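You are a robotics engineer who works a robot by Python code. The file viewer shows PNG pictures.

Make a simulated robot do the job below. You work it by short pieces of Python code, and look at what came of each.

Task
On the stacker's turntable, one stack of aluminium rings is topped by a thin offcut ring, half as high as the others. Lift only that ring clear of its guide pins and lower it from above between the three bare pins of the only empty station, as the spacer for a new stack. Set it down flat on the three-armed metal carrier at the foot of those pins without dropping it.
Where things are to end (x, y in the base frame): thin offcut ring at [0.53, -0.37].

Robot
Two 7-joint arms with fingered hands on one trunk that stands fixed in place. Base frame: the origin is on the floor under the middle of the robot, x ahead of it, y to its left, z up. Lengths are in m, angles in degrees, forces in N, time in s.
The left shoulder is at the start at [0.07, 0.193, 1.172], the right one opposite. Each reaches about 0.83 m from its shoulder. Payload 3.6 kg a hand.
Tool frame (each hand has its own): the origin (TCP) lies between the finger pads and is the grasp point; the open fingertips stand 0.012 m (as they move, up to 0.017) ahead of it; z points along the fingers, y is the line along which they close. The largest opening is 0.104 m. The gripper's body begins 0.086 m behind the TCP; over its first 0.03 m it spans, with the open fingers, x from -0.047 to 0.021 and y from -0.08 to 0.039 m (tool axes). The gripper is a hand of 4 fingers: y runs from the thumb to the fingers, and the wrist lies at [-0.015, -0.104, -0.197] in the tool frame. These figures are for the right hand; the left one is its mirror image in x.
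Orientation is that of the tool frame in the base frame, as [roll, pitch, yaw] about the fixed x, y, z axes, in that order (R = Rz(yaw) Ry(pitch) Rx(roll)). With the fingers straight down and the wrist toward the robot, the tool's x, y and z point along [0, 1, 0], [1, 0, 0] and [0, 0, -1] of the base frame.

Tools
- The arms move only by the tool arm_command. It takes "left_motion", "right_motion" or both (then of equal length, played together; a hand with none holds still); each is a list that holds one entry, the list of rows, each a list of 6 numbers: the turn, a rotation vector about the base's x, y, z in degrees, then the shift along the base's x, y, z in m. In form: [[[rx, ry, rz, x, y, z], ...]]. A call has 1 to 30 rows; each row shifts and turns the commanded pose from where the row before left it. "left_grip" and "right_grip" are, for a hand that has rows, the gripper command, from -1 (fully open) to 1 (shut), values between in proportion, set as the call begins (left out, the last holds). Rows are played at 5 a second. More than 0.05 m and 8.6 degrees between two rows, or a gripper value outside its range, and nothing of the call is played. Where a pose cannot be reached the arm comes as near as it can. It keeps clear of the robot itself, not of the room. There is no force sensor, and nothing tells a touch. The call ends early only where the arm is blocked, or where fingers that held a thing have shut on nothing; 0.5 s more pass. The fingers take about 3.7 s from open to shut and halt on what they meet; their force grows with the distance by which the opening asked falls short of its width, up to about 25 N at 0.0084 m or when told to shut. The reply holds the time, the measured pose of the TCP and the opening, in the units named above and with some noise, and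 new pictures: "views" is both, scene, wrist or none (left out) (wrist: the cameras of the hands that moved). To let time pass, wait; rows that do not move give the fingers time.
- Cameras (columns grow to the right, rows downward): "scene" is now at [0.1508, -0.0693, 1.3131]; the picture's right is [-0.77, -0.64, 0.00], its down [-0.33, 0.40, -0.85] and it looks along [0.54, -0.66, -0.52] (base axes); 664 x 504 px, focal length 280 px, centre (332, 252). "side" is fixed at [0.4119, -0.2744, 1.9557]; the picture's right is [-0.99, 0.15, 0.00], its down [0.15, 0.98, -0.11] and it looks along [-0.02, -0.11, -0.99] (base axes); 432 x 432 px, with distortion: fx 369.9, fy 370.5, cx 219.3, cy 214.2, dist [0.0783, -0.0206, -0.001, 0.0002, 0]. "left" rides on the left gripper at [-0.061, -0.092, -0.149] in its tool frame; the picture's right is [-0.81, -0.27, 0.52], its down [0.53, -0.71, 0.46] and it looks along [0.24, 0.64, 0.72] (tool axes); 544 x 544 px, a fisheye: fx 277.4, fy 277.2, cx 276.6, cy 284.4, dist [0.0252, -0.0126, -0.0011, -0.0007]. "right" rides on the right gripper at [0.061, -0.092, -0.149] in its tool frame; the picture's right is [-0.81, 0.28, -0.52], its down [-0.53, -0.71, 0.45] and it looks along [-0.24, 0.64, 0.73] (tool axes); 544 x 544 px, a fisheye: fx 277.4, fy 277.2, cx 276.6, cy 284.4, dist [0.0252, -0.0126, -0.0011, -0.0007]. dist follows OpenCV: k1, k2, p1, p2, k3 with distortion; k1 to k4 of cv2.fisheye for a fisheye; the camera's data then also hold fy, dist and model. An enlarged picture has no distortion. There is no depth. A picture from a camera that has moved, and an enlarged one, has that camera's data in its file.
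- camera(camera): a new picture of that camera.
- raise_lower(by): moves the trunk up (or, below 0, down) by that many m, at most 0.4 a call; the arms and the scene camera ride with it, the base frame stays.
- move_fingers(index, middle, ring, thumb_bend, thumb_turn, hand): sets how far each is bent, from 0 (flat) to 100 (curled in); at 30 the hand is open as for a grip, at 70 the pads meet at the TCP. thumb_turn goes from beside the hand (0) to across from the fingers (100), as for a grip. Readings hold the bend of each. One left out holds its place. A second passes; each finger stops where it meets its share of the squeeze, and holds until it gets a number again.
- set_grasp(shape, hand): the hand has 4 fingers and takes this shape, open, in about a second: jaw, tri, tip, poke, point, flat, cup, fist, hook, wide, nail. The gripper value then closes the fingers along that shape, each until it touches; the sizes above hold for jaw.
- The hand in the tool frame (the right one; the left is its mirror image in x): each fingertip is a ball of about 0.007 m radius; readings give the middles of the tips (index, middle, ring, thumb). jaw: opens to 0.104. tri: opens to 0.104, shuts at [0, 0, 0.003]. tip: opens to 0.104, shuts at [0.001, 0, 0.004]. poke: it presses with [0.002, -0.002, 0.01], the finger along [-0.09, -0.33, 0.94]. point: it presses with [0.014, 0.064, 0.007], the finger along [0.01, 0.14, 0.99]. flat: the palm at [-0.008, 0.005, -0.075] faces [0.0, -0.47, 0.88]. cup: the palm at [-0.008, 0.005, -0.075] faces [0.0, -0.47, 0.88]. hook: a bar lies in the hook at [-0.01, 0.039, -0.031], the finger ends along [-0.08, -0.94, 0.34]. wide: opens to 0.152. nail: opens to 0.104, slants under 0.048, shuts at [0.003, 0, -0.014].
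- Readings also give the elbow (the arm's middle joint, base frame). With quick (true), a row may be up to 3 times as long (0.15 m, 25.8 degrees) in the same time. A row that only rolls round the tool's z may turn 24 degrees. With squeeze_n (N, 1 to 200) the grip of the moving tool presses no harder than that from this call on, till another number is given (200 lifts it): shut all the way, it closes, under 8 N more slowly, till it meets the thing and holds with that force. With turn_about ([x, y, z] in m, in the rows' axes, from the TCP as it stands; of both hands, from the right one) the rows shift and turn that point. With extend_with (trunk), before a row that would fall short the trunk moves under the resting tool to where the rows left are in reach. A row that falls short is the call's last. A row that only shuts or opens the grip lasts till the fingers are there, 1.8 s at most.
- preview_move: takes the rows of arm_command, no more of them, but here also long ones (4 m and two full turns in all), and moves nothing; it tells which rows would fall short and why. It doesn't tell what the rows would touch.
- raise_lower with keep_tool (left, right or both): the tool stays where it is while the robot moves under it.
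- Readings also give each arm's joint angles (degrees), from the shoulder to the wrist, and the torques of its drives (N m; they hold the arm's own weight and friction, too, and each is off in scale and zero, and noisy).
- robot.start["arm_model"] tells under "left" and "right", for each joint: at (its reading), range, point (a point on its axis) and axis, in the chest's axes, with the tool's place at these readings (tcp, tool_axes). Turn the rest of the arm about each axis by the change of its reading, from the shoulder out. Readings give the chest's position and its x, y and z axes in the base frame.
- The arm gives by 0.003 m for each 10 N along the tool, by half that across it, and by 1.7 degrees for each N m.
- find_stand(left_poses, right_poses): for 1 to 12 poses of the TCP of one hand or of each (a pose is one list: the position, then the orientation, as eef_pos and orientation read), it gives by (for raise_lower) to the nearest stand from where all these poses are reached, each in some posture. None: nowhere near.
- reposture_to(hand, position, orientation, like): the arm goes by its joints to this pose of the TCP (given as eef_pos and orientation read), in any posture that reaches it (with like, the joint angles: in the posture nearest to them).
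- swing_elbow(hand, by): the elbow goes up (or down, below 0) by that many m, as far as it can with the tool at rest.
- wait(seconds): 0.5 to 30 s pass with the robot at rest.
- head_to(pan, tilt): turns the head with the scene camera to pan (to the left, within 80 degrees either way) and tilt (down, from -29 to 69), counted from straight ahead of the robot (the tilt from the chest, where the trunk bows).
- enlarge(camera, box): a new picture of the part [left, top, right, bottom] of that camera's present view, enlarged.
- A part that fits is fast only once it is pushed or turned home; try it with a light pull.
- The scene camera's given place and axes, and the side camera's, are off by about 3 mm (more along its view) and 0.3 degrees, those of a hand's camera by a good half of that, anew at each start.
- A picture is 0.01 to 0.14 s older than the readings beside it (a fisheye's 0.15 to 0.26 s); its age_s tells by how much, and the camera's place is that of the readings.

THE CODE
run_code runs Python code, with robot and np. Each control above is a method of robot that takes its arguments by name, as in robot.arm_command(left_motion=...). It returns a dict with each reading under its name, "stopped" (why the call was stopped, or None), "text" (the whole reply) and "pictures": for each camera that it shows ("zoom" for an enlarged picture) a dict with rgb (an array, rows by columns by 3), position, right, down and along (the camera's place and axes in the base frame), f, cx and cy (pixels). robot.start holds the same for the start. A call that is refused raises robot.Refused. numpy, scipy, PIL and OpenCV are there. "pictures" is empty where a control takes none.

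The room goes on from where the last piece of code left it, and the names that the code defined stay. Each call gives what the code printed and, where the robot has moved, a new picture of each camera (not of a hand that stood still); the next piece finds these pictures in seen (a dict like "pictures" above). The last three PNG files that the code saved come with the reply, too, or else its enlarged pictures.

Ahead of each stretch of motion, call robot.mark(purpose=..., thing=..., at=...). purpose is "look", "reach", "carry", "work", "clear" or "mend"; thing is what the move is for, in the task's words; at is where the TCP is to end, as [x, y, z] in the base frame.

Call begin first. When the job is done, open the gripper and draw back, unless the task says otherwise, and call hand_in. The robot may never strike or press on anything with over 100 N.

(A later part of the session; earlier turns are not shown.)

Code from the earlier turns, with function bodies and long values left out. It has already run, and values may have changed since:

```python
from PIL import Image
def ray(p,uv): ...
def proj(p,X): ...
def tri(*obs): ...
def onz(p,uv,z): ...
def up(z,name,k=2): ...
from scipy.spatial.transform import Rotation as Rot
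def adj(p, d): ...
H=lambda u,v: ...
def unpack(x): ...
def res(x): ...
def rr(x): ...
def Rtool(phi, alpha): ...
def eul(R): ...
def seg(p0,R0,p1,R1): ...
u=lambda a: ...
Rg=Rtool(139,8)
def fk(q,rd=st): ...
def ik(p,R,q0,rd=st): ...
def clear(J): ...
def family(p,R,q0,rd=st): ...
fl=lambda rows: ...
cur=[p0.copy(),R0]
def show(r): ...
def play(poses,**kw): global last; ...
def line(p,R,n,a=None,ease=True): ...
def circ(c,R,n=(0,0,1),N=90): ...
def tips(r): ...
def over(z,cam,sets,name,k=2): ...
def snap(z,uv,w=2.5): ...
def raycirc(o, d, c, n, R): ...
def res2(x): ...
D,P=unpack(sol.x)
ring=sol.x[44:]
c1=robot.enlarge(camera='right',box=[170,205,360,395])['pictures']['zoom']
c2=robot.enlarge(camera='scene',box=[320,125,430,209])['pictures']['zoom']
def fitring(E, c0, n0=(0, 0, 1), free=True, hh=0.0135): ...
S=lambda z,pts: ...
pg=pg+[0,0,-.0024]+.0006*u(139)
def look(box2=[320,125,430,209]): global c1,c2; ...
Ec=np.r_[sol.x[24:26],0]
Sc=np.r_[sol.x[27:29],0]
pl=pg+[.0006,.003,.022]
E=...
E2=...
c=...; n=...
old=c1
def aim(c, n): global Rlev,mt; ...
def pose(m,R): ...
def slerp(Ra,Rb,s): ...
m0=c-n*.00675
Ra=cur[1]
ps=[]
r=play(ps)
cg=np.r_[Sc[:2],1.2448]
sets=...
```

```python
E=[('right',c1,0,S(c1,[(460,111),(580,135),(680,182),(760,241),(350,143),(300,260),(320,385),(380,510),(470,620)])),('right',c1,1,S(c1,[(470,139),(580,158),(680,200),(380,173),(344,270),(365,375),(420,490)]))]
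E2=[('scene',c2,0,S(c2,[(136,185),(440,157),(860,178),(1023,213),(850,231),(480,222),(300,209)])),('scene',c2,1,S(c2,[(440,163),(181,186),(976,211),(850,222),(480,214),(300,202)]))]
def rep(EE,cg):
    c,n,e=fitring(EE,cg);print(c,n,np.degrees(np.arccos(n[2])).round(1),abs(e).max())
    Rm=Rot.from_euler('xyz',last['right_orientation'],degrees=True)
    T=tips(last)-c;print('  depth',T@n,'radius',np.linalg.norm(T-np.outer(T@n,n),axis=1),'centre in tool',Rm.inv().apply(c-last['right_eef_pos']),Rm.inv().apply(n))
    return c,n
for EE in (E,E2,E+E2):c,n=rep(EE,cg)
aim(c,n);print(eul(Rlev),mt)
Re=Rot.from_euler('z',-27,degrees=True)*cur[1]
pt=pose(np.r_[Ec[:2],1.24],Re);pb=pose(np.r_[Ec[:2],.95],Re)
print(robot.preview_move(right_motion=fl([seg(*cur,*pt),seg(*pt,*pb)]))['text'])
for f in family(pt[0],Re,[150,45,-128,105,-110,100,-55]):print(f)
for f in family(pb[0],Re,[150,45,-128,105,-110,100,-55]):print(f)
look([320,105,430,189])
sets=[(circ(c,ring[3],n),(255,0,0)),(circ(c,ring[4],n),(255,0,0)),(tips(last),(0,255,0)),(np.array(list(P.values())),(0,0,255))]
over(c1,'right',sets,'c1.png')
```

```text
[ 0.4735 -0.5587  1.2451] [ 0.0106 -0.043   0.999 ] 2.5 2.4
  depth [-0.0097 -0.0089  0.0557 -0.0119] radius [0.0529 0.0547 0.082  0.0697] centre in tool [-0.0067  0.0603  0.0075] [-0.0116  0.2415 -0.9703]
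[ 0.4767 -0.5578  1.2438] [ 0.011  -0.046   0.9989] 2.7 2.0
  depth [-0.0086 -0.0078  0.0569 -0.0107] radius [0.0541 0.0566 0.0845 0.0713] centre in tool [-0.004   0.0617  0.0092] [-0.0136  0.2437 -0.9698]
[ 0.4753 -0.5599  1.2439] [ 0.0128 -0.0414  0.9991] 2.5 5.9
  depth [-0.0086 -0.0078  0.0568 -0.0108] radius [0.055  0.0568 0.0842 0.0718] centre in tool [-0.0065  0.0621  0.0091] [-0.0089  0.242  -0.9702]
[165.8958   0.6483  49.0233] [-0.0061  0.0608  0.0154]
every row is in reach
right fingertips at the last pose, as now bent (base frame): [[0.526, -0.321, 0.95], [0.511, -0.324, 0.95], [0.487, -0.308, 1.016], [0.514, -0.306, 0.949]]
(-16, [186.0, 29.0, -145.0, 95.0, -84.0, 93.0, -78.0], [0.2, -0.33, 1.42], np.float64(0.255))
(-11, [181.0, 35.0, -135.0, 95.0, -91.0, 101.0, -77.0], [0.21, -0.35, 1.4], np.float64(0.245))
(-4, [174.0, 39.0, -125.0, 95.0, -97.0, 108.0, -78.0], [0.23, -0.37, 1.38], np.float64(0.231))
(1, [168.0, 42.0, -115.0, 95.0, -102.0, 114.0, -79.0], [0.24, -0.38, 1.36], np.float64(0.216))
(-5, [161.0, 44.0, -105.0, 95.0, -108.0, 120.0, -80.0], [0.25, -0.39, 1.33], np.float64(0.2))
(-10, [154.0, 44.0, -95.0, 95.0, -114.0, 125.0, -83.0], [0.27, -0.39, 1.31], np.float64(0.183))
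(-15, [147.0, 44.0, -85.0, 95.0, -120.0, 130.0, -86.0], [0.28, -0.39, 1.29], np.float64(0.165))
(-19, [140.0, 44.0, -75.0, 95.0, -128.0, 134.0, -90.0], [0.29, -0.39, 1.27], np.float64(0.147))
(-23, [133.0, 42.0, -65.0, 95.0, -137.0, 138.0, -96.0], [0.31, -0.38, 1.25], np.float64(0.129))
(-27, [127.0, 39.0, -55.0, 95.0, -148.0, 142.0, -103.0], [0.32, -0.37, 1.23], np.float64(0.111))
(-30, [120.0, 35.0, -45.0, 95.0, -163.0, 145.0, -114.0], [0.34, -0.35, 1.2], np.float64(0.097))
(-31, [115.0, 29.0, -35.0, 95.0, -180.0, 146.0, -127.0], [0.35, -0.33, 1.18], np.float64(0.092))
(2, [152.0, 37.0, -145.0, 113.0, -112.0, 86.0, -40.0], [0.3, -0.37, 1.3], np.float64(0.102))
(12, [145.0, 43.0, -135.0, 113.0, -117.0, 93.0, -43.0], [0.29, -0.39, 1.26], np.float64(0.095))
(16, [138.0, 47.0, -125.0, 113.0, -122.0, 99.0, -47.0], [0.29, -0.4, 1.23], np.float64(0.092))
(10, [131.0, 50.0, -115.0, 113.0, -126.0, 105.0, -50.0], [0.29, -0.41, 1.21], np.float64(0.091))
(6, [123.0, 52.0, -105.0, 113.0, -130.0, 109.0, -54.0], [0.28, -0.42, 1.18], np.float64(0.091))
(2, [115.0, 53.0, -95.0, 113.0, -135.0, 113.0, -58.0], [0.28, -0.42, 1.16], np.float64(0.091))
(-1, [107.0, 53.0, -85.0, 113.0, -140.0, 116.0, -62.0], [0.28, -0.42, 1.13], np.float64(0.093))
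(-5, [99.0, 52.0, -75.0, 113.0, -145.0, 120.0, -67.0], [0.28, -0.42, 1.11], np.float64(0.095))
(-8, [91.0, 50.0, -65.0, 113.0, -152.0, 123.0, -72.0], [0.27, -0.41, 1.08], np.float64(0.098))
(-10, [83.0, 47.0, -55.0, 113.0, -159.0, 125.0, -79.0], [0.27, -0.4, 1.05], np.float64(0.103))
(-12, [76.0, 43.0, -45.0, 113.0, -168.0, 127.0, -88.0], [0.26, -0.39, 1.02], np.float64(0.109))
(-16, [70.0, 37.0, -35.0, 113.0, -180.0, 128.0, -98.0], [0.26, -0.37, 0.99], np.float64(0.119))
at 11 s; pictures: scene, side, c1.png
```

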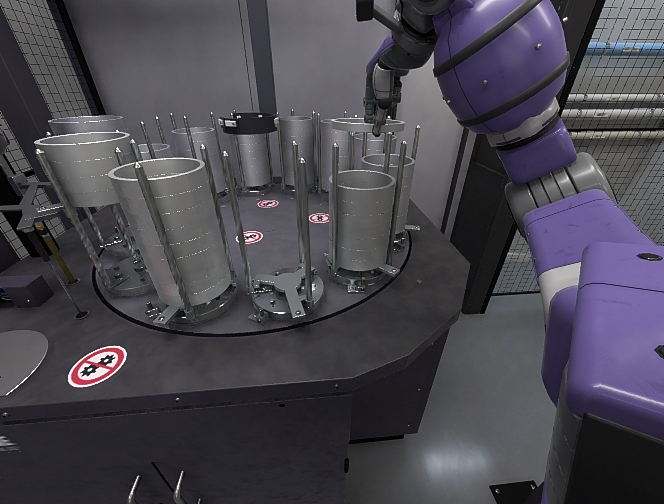

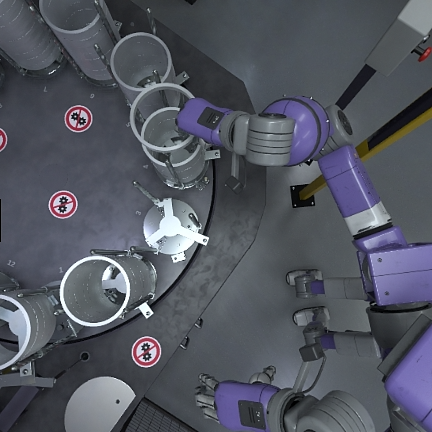

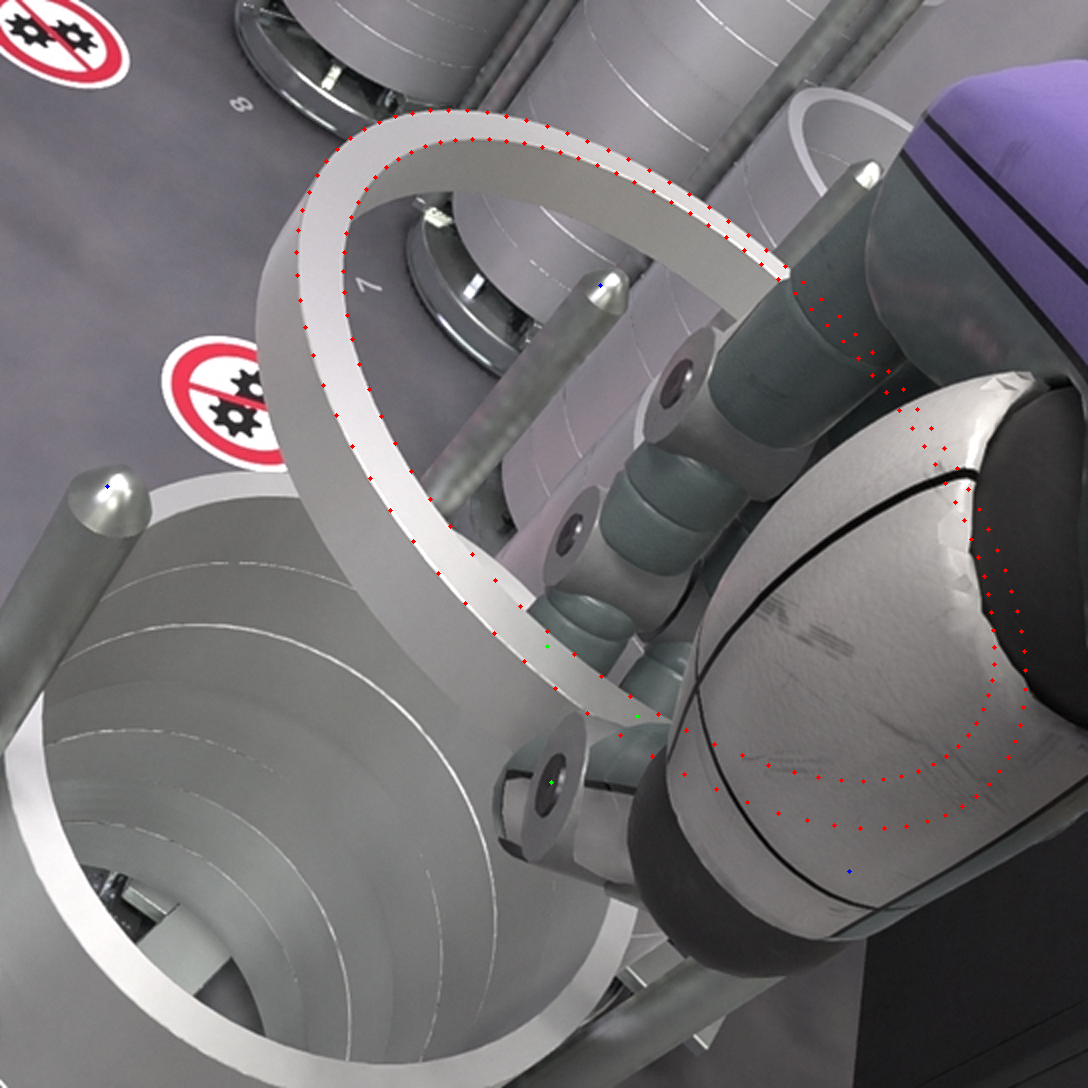

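```python
mt=np.array([-.004,.0635,.0155])
Re=Rot.from_euler('z',-26,degrees=True)*cur[1]
pt=pose(np.r_[Ec[:2],1.238],Re)
ps=line(pt[0],Re,16)
ps=[(p+[0,0,.008*np.sin(np.pi*(i+1)/16)],R) for i,(p,R) in enumerate(ps)]
pv=robot.preview_move(right_motion=fl([seg(*a,*b) for a,b in zip([tuple(cur)]+ps[:-1],ps)]))['text'];print(pv)
assert pv.startswith('every')
robot.mark(purpose='carry',thing='thin offcut ring',at=[float(v) for v in pt[0]])
r=play(ps);show(r);print(cur[0],eul(cur[1]))
look([205,100,330,195])
c3=robot.enlarge(camera='side',box=[115,168,205,258])['pictures']['zoom']
cg=np.r_[Ec[:2],1.2448]
sets=[(circ(cg,ring[3]),(255,0,0)),(circ(cg,ring[4]),(255,0,0)),(tips(last),(0,255,0)),(np.array(list(P.values())),(0,0,255))]
over(c1,'right',sets,'c1.png');over(c2,'scene',sets,'c2.png');over(c3,'side',sets,'c3.png')
```

```text
every row is in reach
right fingertips at the last pose, as now bent (base frame): [[0.522, -0.319, 1.238], [0.507, -0.323, 1.237], [0.483, -0.308, 1.304], [0.51, -0.305, 1.236]]
stopped None
t 15.2
right_eef_pos [0.5137, -0.3143, 1.2404]
right_orientation [168.0, -0.9, 23.1]
right_finger_gap 0.0015
right_bend [69.0, 74.0, 100.0, 69.0, 94.0]
right_fingertips [[0.0082, 0.0075, 0.0041], [-0.0097, -0.0037, -0.0024], [-0.0252, -0.004, -0.0657], [0.0146, -0.0079, 0.0013]]
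right_joint angles [166.6, 43.3, -112.5, 96.8, -103.5, 115.1, -78.6]
right_joint torques [12.5, -3.46, 6.38, -2.72, -0.97, 0.07, 0.07]
right_elbow [0.2401, -0.3844, 1.3513]
chest position [0.0514, 0.0002, 1.1805]
[ 0.5135 -0.3131  1.24  ] [168.0031  -0.6609  23.0231]
at 15 s; pictures: scene, right, side, c1.png, c2.png, c3.png
```

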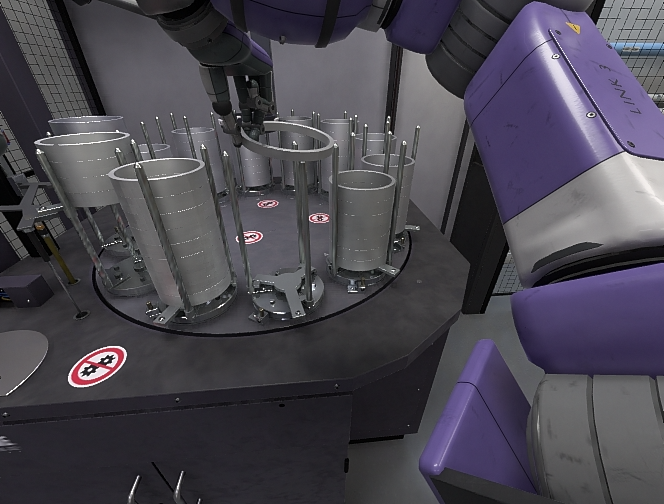

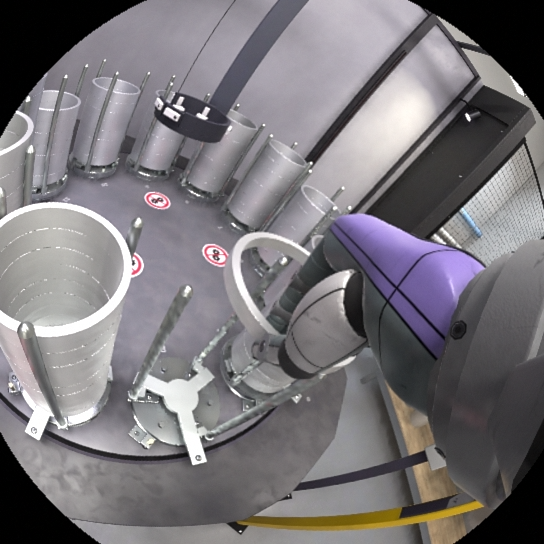

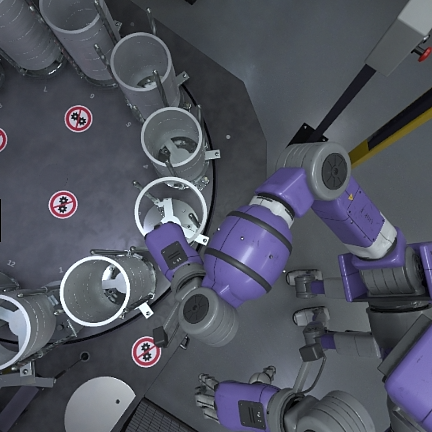

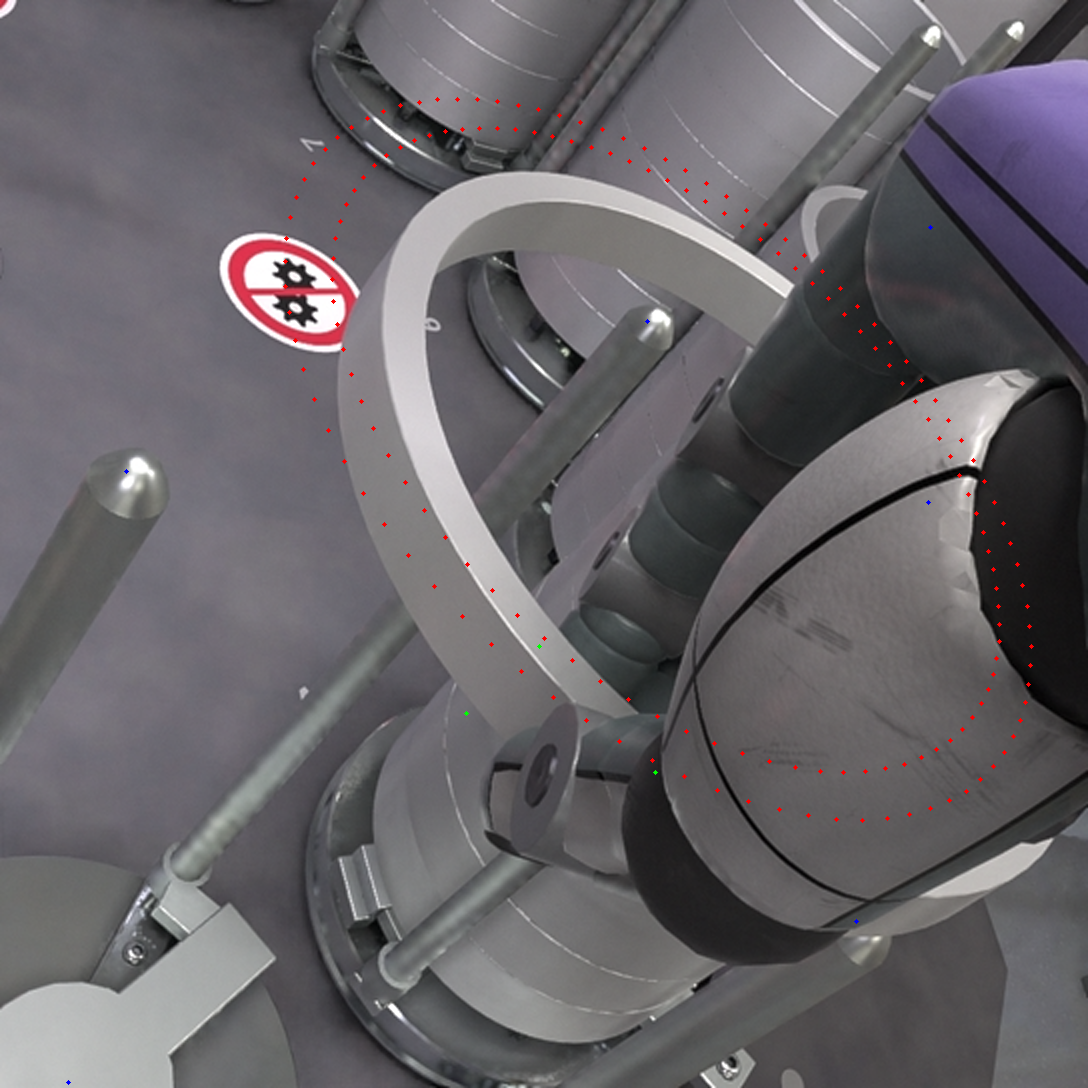

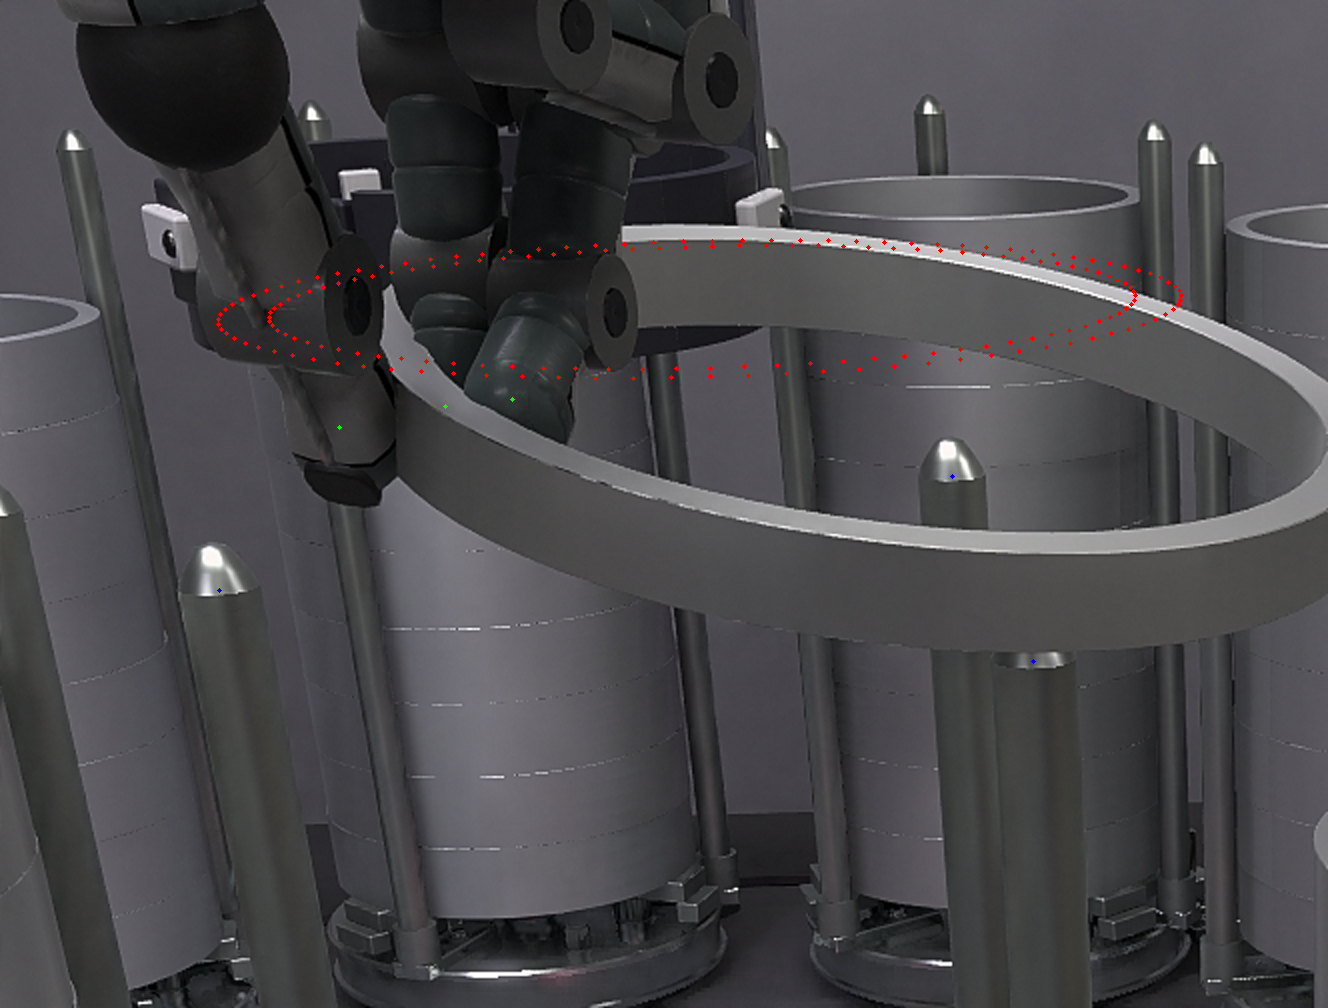

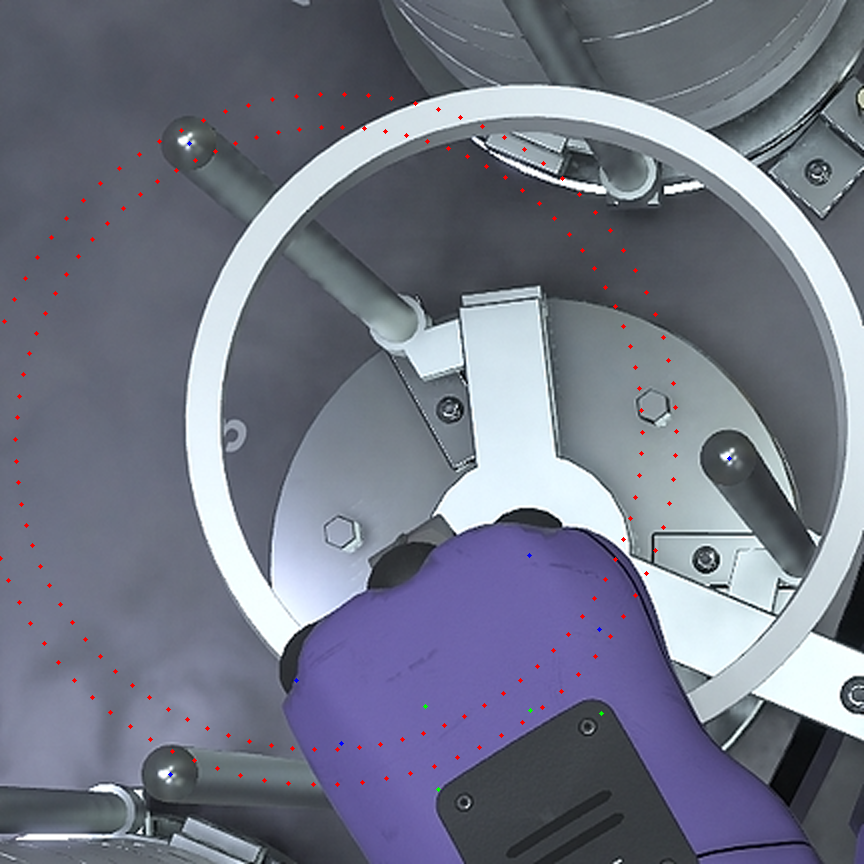

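```python
rr_=robot.camera(camera='scene');print(rr_['text'])
look([205,95,365,216])
c3=robot.enlarge(camera='side',box=[120,160,230,270])['pictures']['zoom']
sets=[(tips(last),(0,255,0)),(np.array(list(P.values())),(0,0,255))]
over(c1,'right',sets,'c1.png');over(c2,'scene',sets,'c2.png');over(c3,'side',sets,'c3.png')
```

```text
taken
at 15 s; pictures: c1.png, c2.png, c3.png
```

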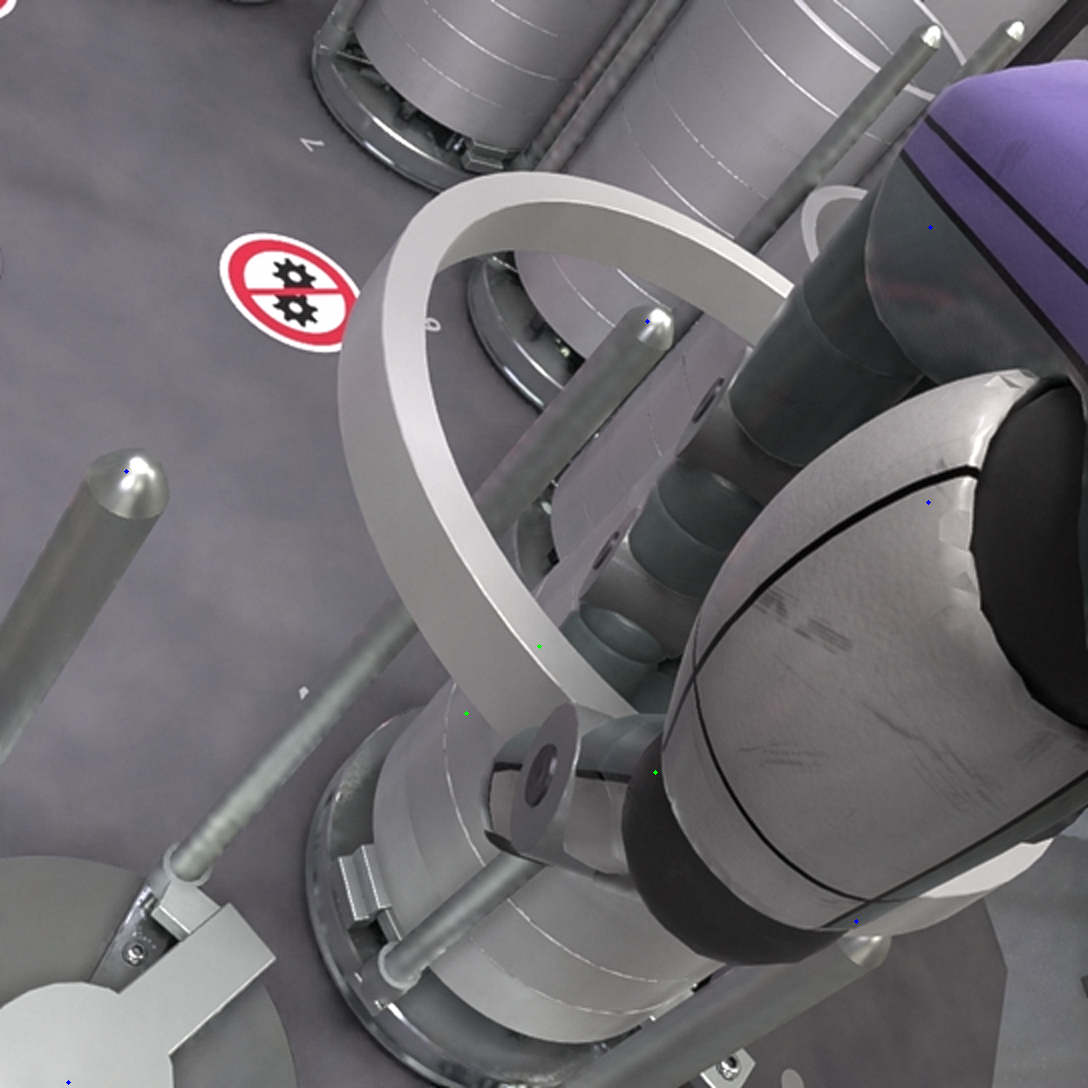

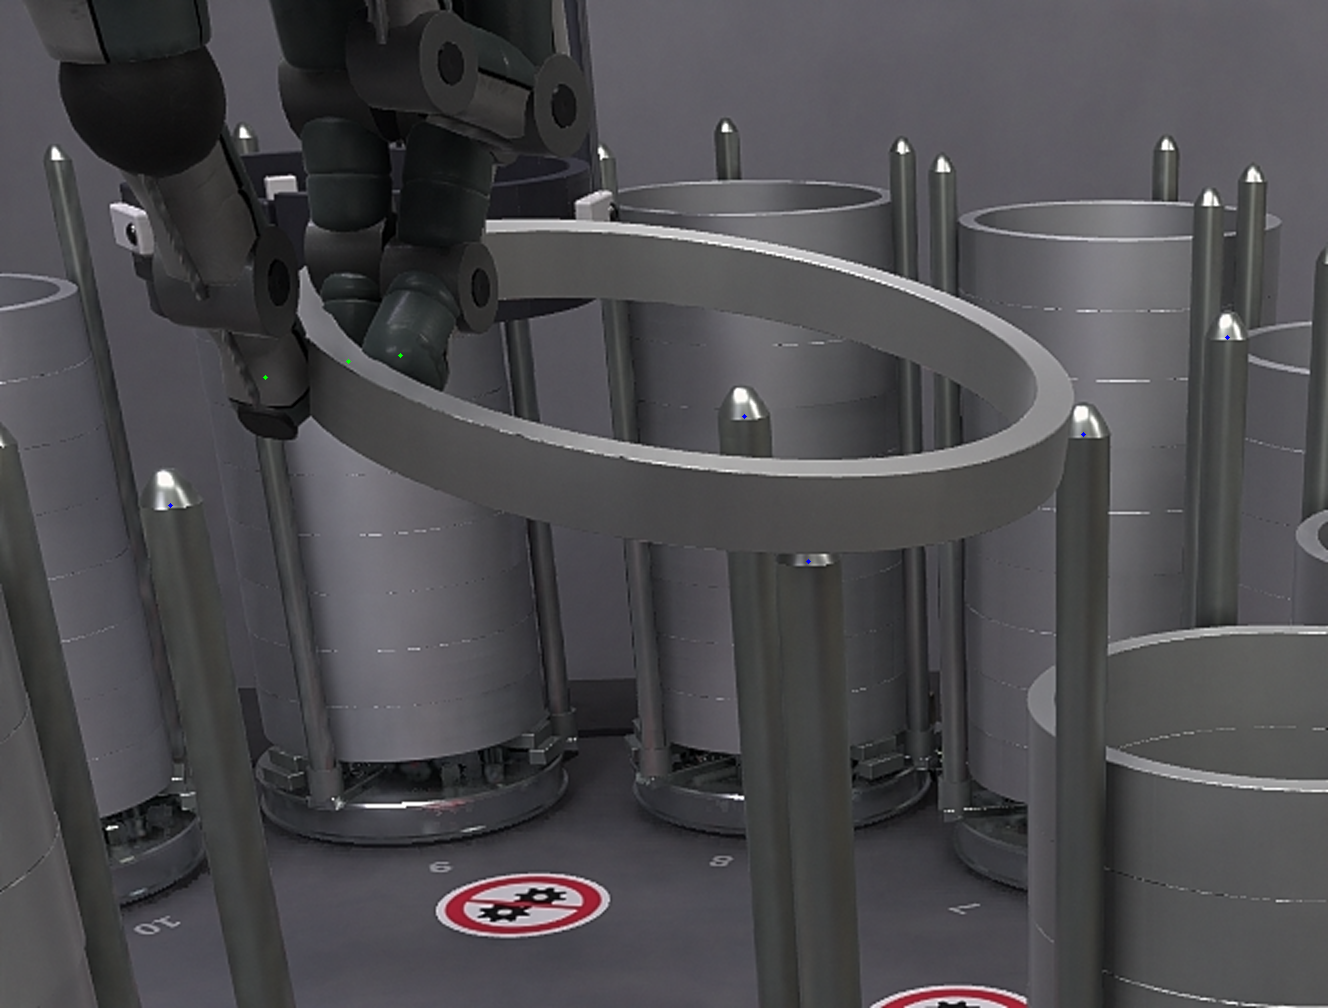

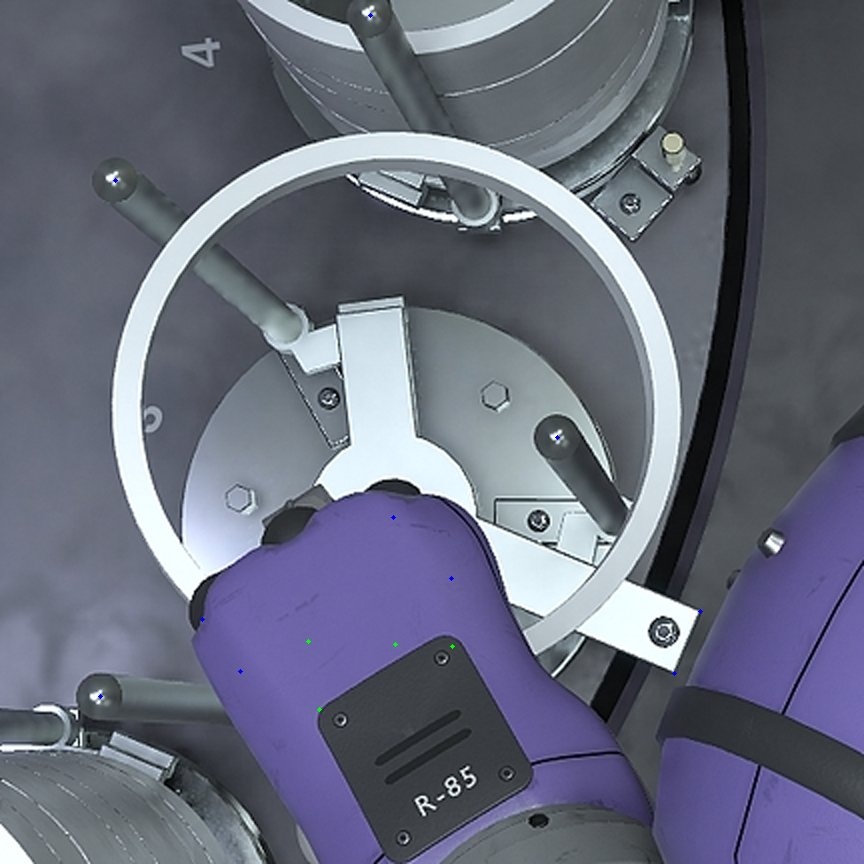

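```python
E=[('right',c1,0,S(c1,[(530,172),(620,187),(700,224),(760,262),(430,203),(383,320),(400,435),(450,550),(520,648)])),('right',c1,1,S(c1,[(530,202),(620,213),(700,245),(460,232),(425,330),(440,425),(490,530),(540,602)]))]
E2=[('scene',c2,0,S(c2,[(540,220),(700,230),(850,262),(980,316),(1073,400),(1000,456),(820,476),(650,463),(500,431),(380,381)])),('scene',c2,1,S(c2,[(540,232),(700,242),(850,273),(980,333),(1036,395),(960,448),(820,460),(650,448),(500,414)]))]
E3=[('side',c3,0,S(c3,[(111,410),(395,131),(681,420),(600,214),(140,290),(140,540),(650,547),(250,171)])),('side',c3,1,S(c3,[(141,390),(395,159),(652,420),(580,236),(170,296),(620,541),(260,198)]))]
for EE in (E,E2,E3,E2+E3):c,n=rep(EE,[.495,-.375,1.235])
print([z['age_s'] for z in (c1,c2,c3)],tips(last));print(last['text'])
```

```text
[ 0.5183 -0.3759  1.2434] [-0.0151 -0.0546  0.9984] 3.2 0.9
  depth [-0.0086 -0.0047  0.0567 -0.0099] radius [0.0573 0.0633 0.0788 0.074 ] centre in tool [-0.0199  0.0579  0.0089] [-0.0197  0.2509 -0.9678]
[ 0.4933 -0.3705  1.2395] [-0.1914 -0.0186  0.9813] 11.1 2.1
  depth [-0.0083 -0.0006  0.0637 -0.0089] radius [0.0599 0.057  0.0633 0.0749] centre in tool [-0.0408  0.0427  0.0094] [-0.1679  0.1479 -0.9746]
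[ 0.4937 -0.3722  1.2397] [-0.1869 -0.0207  0.9822] 10.8 0.8
  depth [-0.0085 -0.0009  0.0633 -0.0091] radius [0.0612 0.0587 0.0651 0.0763] centre in tool [-0.0411  0.0444  0.0095] [-0.1646  0.1517 -0.9746]
[ 0.4939 -0.3721  1.2391] [-0.1899 -0.0148  0.9817] 11.0 4.2
  depth [-0.0076  0.0001  0.0643 -0.0082] radius [0.0612 0.0586 0.0647 0.0762] centre in tool [-0.0409  0.0443  0.0101] [-0.1651  0.1451 -0.9756]
[0.202, 0.033, 0.048] [[ 0.5245 -0.3186  1.2381]
 [ 0.5031 -0.3143  1.2418]
 [ 0.4827 -0.3084  1.3034]
 [ 0.5242 -0.3017  1.2377]]
t: 15.2
left_eef_pos: [0.4139, -0.0667, 1.2879]
left_orientation: [-179.9, 0.1, 90.1]
left_finger_gap: 0.1039
left_shape: jaw
left_bend: [30.0, 30.0, 30.0, 30.0, 97.0]
left_fingertips: [[-0.0067, 0.0577, 0.003], [0.0108, 0.0597, 0.0041], [0.0283, 0.0597, 0.0011], [-0.0001, -0.059, 0.0028]]
left_joint angles: [159.7, 10.3, -76.8, 90.5, 95.0, -104.0, 81.5]
left_joint torques: [10.42, 2.53, 3.25, -1.6, -0.7, 0.15, 0.12]
left_elbow: [0.2964, 0.2192, 1.385]
right_eef_pos: [0.5137, -0.3143, 1.2404]
right_orientation: [168.0, -0.9, 23.1]
right_finger_gap: 0.0015
right_shape: tri
right_bend: [69.0, 74.0, 100.0, 69.0, 94.0]
right_fingertips: [[0.0082, 0.0075, 0.0041], [-0.0097, -0.0037, -0.0024], [-0.0252, -0.004, -0.0657], [0.0146, -0.0079, 0.0013]]
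right_joint angles: [166.6, 43.3, -112.5, 96.8, -103.5, 115.1, -78.6]
right_joint torques: [12.5, -3.46, 6.38, -2.72, -0.97, 0.07, 0.07]
right_elbow: [0.2401, -0.3844, 1.3513]
right joints allow a turn about the tool's z of: [0.0, -80.0]
trunk travel left (down, up): [-0.405, 0.131]
chest position: [0.0514, 0.0002, 1.1805]
chest axes: [[0.8843, 0.0, -0.467], [0.0, 1.0, 0.0], [0.467, 0.0, 0.8843]]
head pan, tilt: [-50.5, 31.4]
at 15 s; pictures: none, as the robot has not moved
```

```python
import glob,os
fs=sorted(glob.glob('*_zoom.png'));print(fs[-8:])
r_=robot.enlarge(camera='scene',box=[205,100,330,195]);z=r_['pictures']['zoom'];print({k:v for k,v in r_.items() if k!='pictures'},z['age_s'])
for f in fs[-6:]:
    im=Image.open(f);print(f,im.size,im.info)
A=np.array(Image.open(fs[-5]).convert('RGB')).astype(float);B=z['rgb'].astype(float)
Image.fromarray(np.clip(128+3*(A-B),0,255).astype(np.uint8)).save('d.png')
```

```text
[]
{'stopped': None, 'text': '5.31 times; it has an f, cx and cy of its own', '5.31 times; it has an f, cx and cy of its own': ''} 0.033
Traceback (most recent call last):
  File "code25", line 6, in <module>
    A=np.array(Image.open(fs[-5]).convert('RGB')).astype(float);B=z['rgb'].astype(float)
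                          ~~^^^^
IndexError: list index out of range
at 15 s; pictures: 068_zoom.png
```

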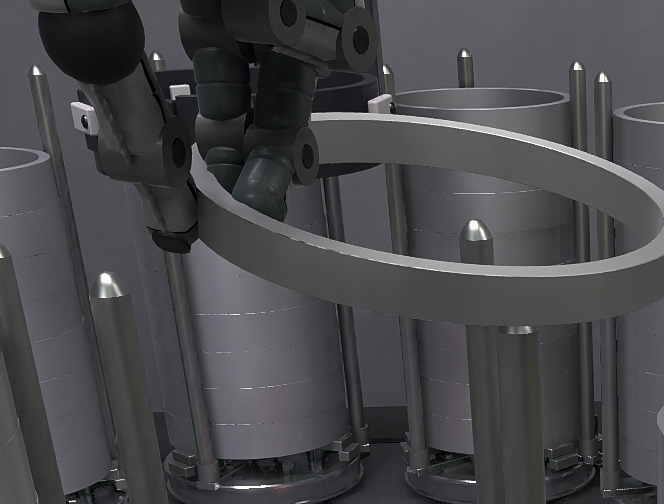

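```python
last=robot.wait(seconds=0.5);show(last)
look([205,95,365,216])
c3=robot.enlarge(camera='side',box=[110,160,220,270])['pictures']['zoom']
sets=[(circ(c,ring[3],n),(255,0,0)),(tips(last),(0,255,0)),(np.array(list(P.values())),(0,0,255))]
over(c1,'right',sets,'c1.png');over(c2,'scene',sets,'c2.png');over(c3,'side',sets,'c3.png')
```

```text
stopped None
t 15.7
right_eef_pos [0.5137, -0.3143, 1.2402]
right_orientation [167.9, -1.0, 23.1]
right_finger_gap 0.0022
right_bend [69.0, 72.0, 100.0, 68.0, 97.0]
right_fingertips [[0.0106, 0.0084, 0.0045], [-0.0098, 0.002, 0.0018], [-0.0252, -0.004, -0.0657], [0.0111, -0.0093, 0.0027]]
right_joint angles [166.6, 43.4, -112.5, 96.9, -103.5, 115.0, -78.6]
right_joint torques [12.04, -3.67, 6.12, -3.09, -0.85, 0.12, 0.02]
right_elbow [0.2401, -0.3844, 1.3513]
chest position [0.0514, 0.0002, 1.1805]
at 16 s; pictures: scene, side, c1.png, c2.png, c3.png
```

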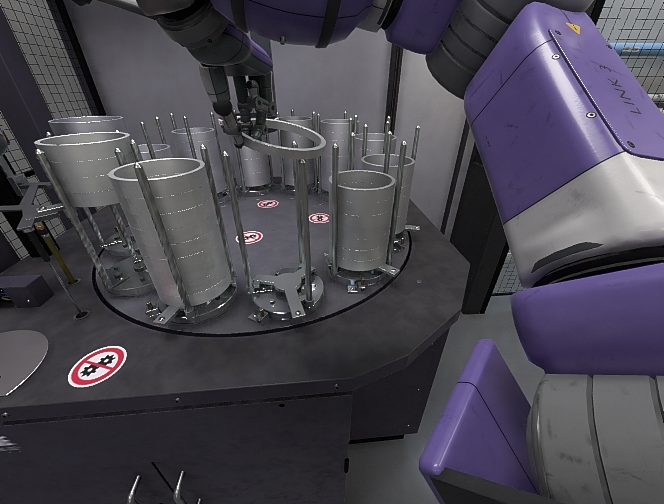

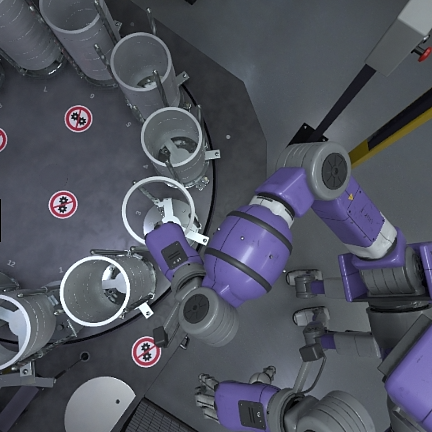

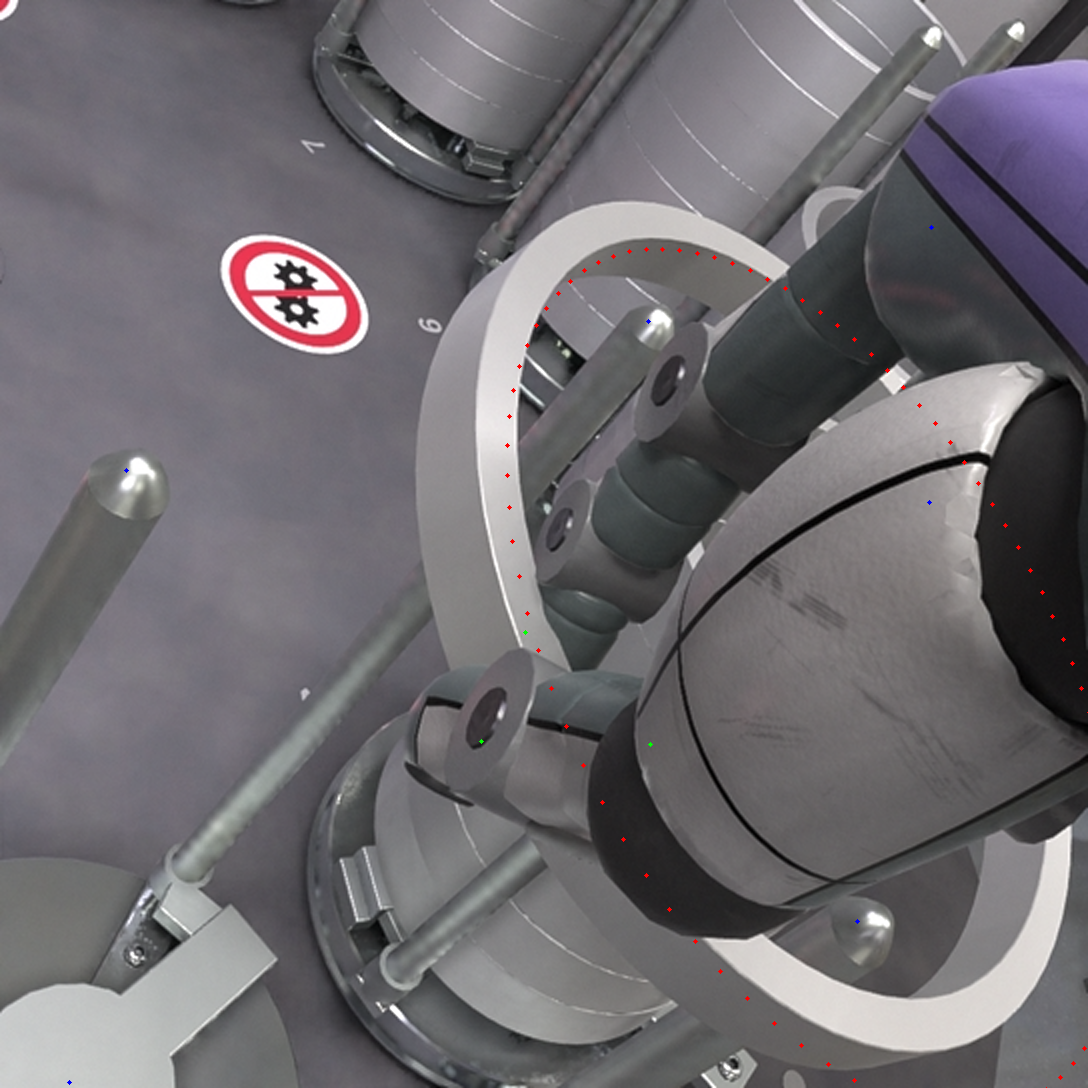

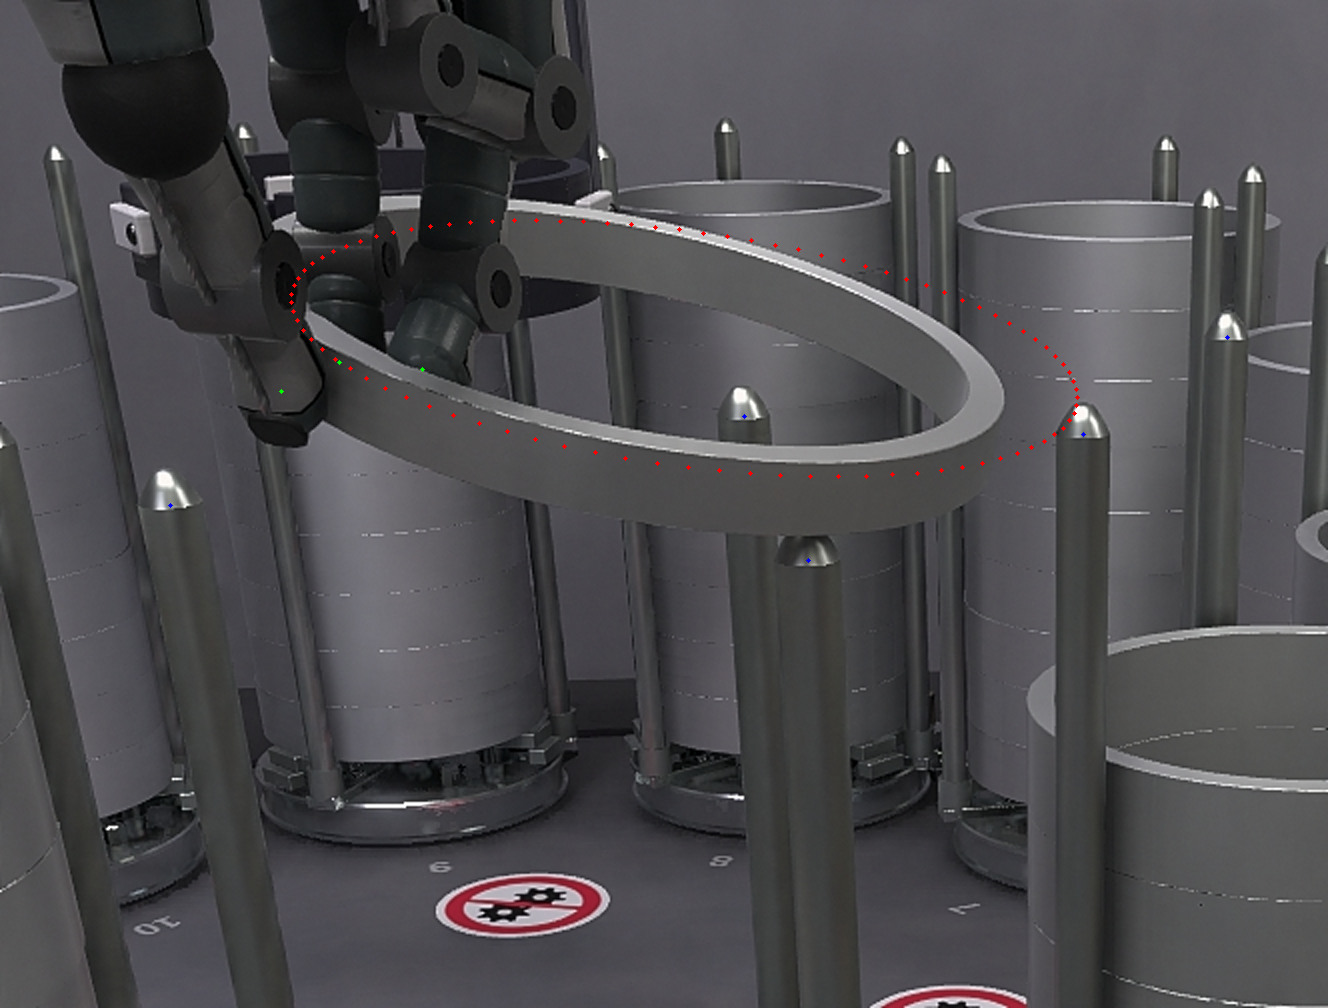

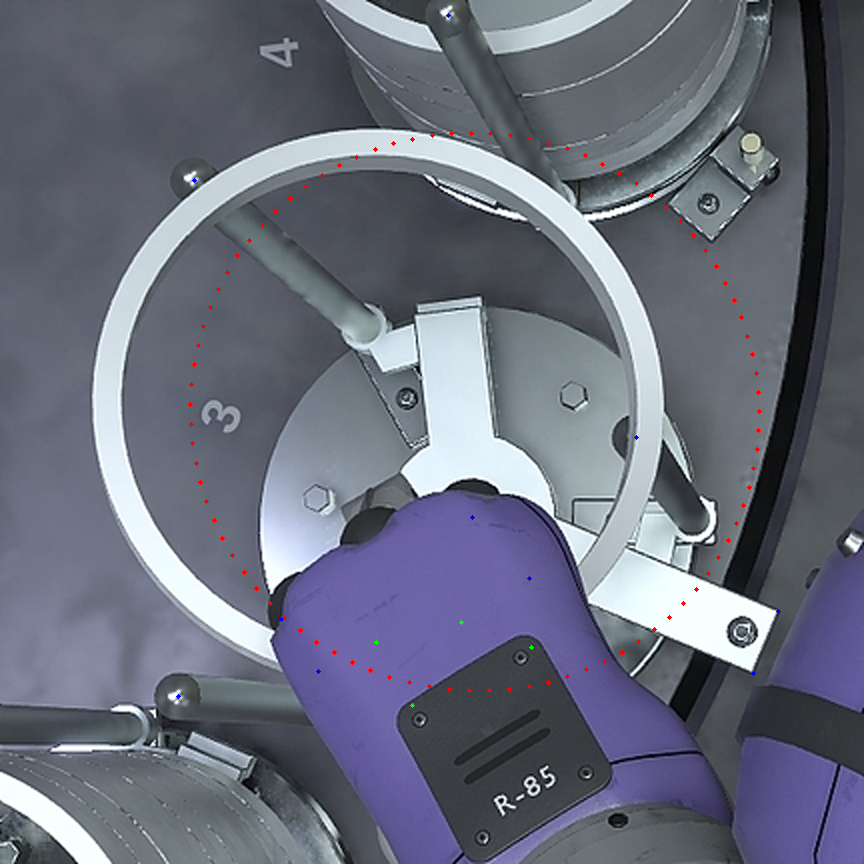

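```python
E=[('right',c1,0,S(c1,[(630,202),(720,224),(540,236),(490,322),(476,430),(490,550),(510,620),(910,1052),(1030,986),(1069,880),(780,1004)])),('right',c1,1,S(c1,[(650,238),(720,255),(560,281),(518,420),(528,520),(920,997),(1020,931),(820,971)]))]
E2=[('scene',c2,0,S(c2,[(540,202),(700,229),(850,279),(950,333),(1003,395),(940,451),(820,463),(650,451),(500,416),(380,370)])),('scene',c2,1,S(c2,[(540,213),(700,241),(850,293),(968,390),(920,436),(820,448),(650,436),(500,400)]))]
E3=[('side',c3,0,S(c3,[(92,400),(380,128),(664,410),(580,211),(130,266),(140,560),(630,545),(250,158)])),('side',c3,1,S(c3,[(121,400),(380,156),(635,400),(560,231),(160,273),(170,552),(260,185)]))]
for EE in (E,E2,E3,E2+E3):c,n=rep(EE,[.51,-.375,1.24])
print([z['age_s'] for z in (c1,c2,c3)],tips(last))
```

```text
[ 0.5029 -0.3747  1.2385] [-0.2243 -0.0116  0.9744] 13.0 0.8
  depth [-0.0068 -0.0011  0.0668 -0.0075] radius [0.0608 0.0545 0.0673 0.0744] centre in tool [-0.0337  0.05    0.0118] [-0.1938  0.1294 -0.9725]
[ 0.5142 -0.3763  1.2396] [-0.2307 -0.0582  0.9713] 13.8 1.4
  depth [-0.0082 -0.0022  0.065  -0.0095] radius [0.0586 0.0566 0.0736 0.074 ] centre in tool [-0.0239  0.0559  0.0122] [-0.218   0.1683 -0.9613]
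[ 0.5168 -0.3773  1.2402] [-0.2324 -0.06    0.9708] 13.9 0.8
  depth [-0.0083 -0.0023  0.0649 -0.0097] radius [0.0591 0.058  0.0753 0.0748] centre in tool [-0.0219  0.0579  0.012 ] [-0.2203  0.1691 -0.9607]
[ 0.5168 -0.3775  1.2393] [-0.2343 -0.0582  0.9704] 14.0 6.2
  depth [-0.0074 -0.0013  0.0659 -0.0087] radius [0.0594 0.0583 0.0754 0.0751] centre in tool [-0.022   0.058   0.0129] [-0.2214  0.1667 -0.9608]
[0.181, 0.045, 0.027] [[ 0.5271 -0.3185  1.2377]
 [ 0.5056 -0.3203  1.2387]
 [ 0.4826 -0.3084  1.3032]
 [ 0.5206 -0.3021  1.2358]]
at 16 s; pictures: none, as the robot has not moved
```

```python
L=robot.camera(camera='left')['pictures']['left'];print(L['age_s'],proj(L,c))
l2=robot.enlarge(camera='left',box=[425,80,544,200])['pictures']['zoom'];print(l2['age_s'])
z6=robot.enlarge(camera='scene',box=[205,90,315,174])['pictures']['zoom'];print(z6['age_s'])
s6=robot.enlarge(camera='side',box=[150,180,222,252])['pictures']['zoom'];print(s6['age_s'])
print({k:v['age_s'] for k,v in seen.items()})
c_r,n_r,_=fitring(E,[.51,-.375,1.24])
over(l2,'left',[(circ(c_r,ring[3],n_r),(255,0,0)),(np.array(list(P.values())),(0,0,255))],'l2.png')
over(z6,'scene',[(tips(last),(0,255,0))],'z6.png');up(s6,'s6.png')
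```

```text
0.164 [[500.4937 123.4238]]
0.164
0.045
0.027
{'scene': 0.045, 'right': 0.181, 'left': 0.164, 'side': 0.027}
at 16 s; pictures: l2.png, z6.png, s6.png
```

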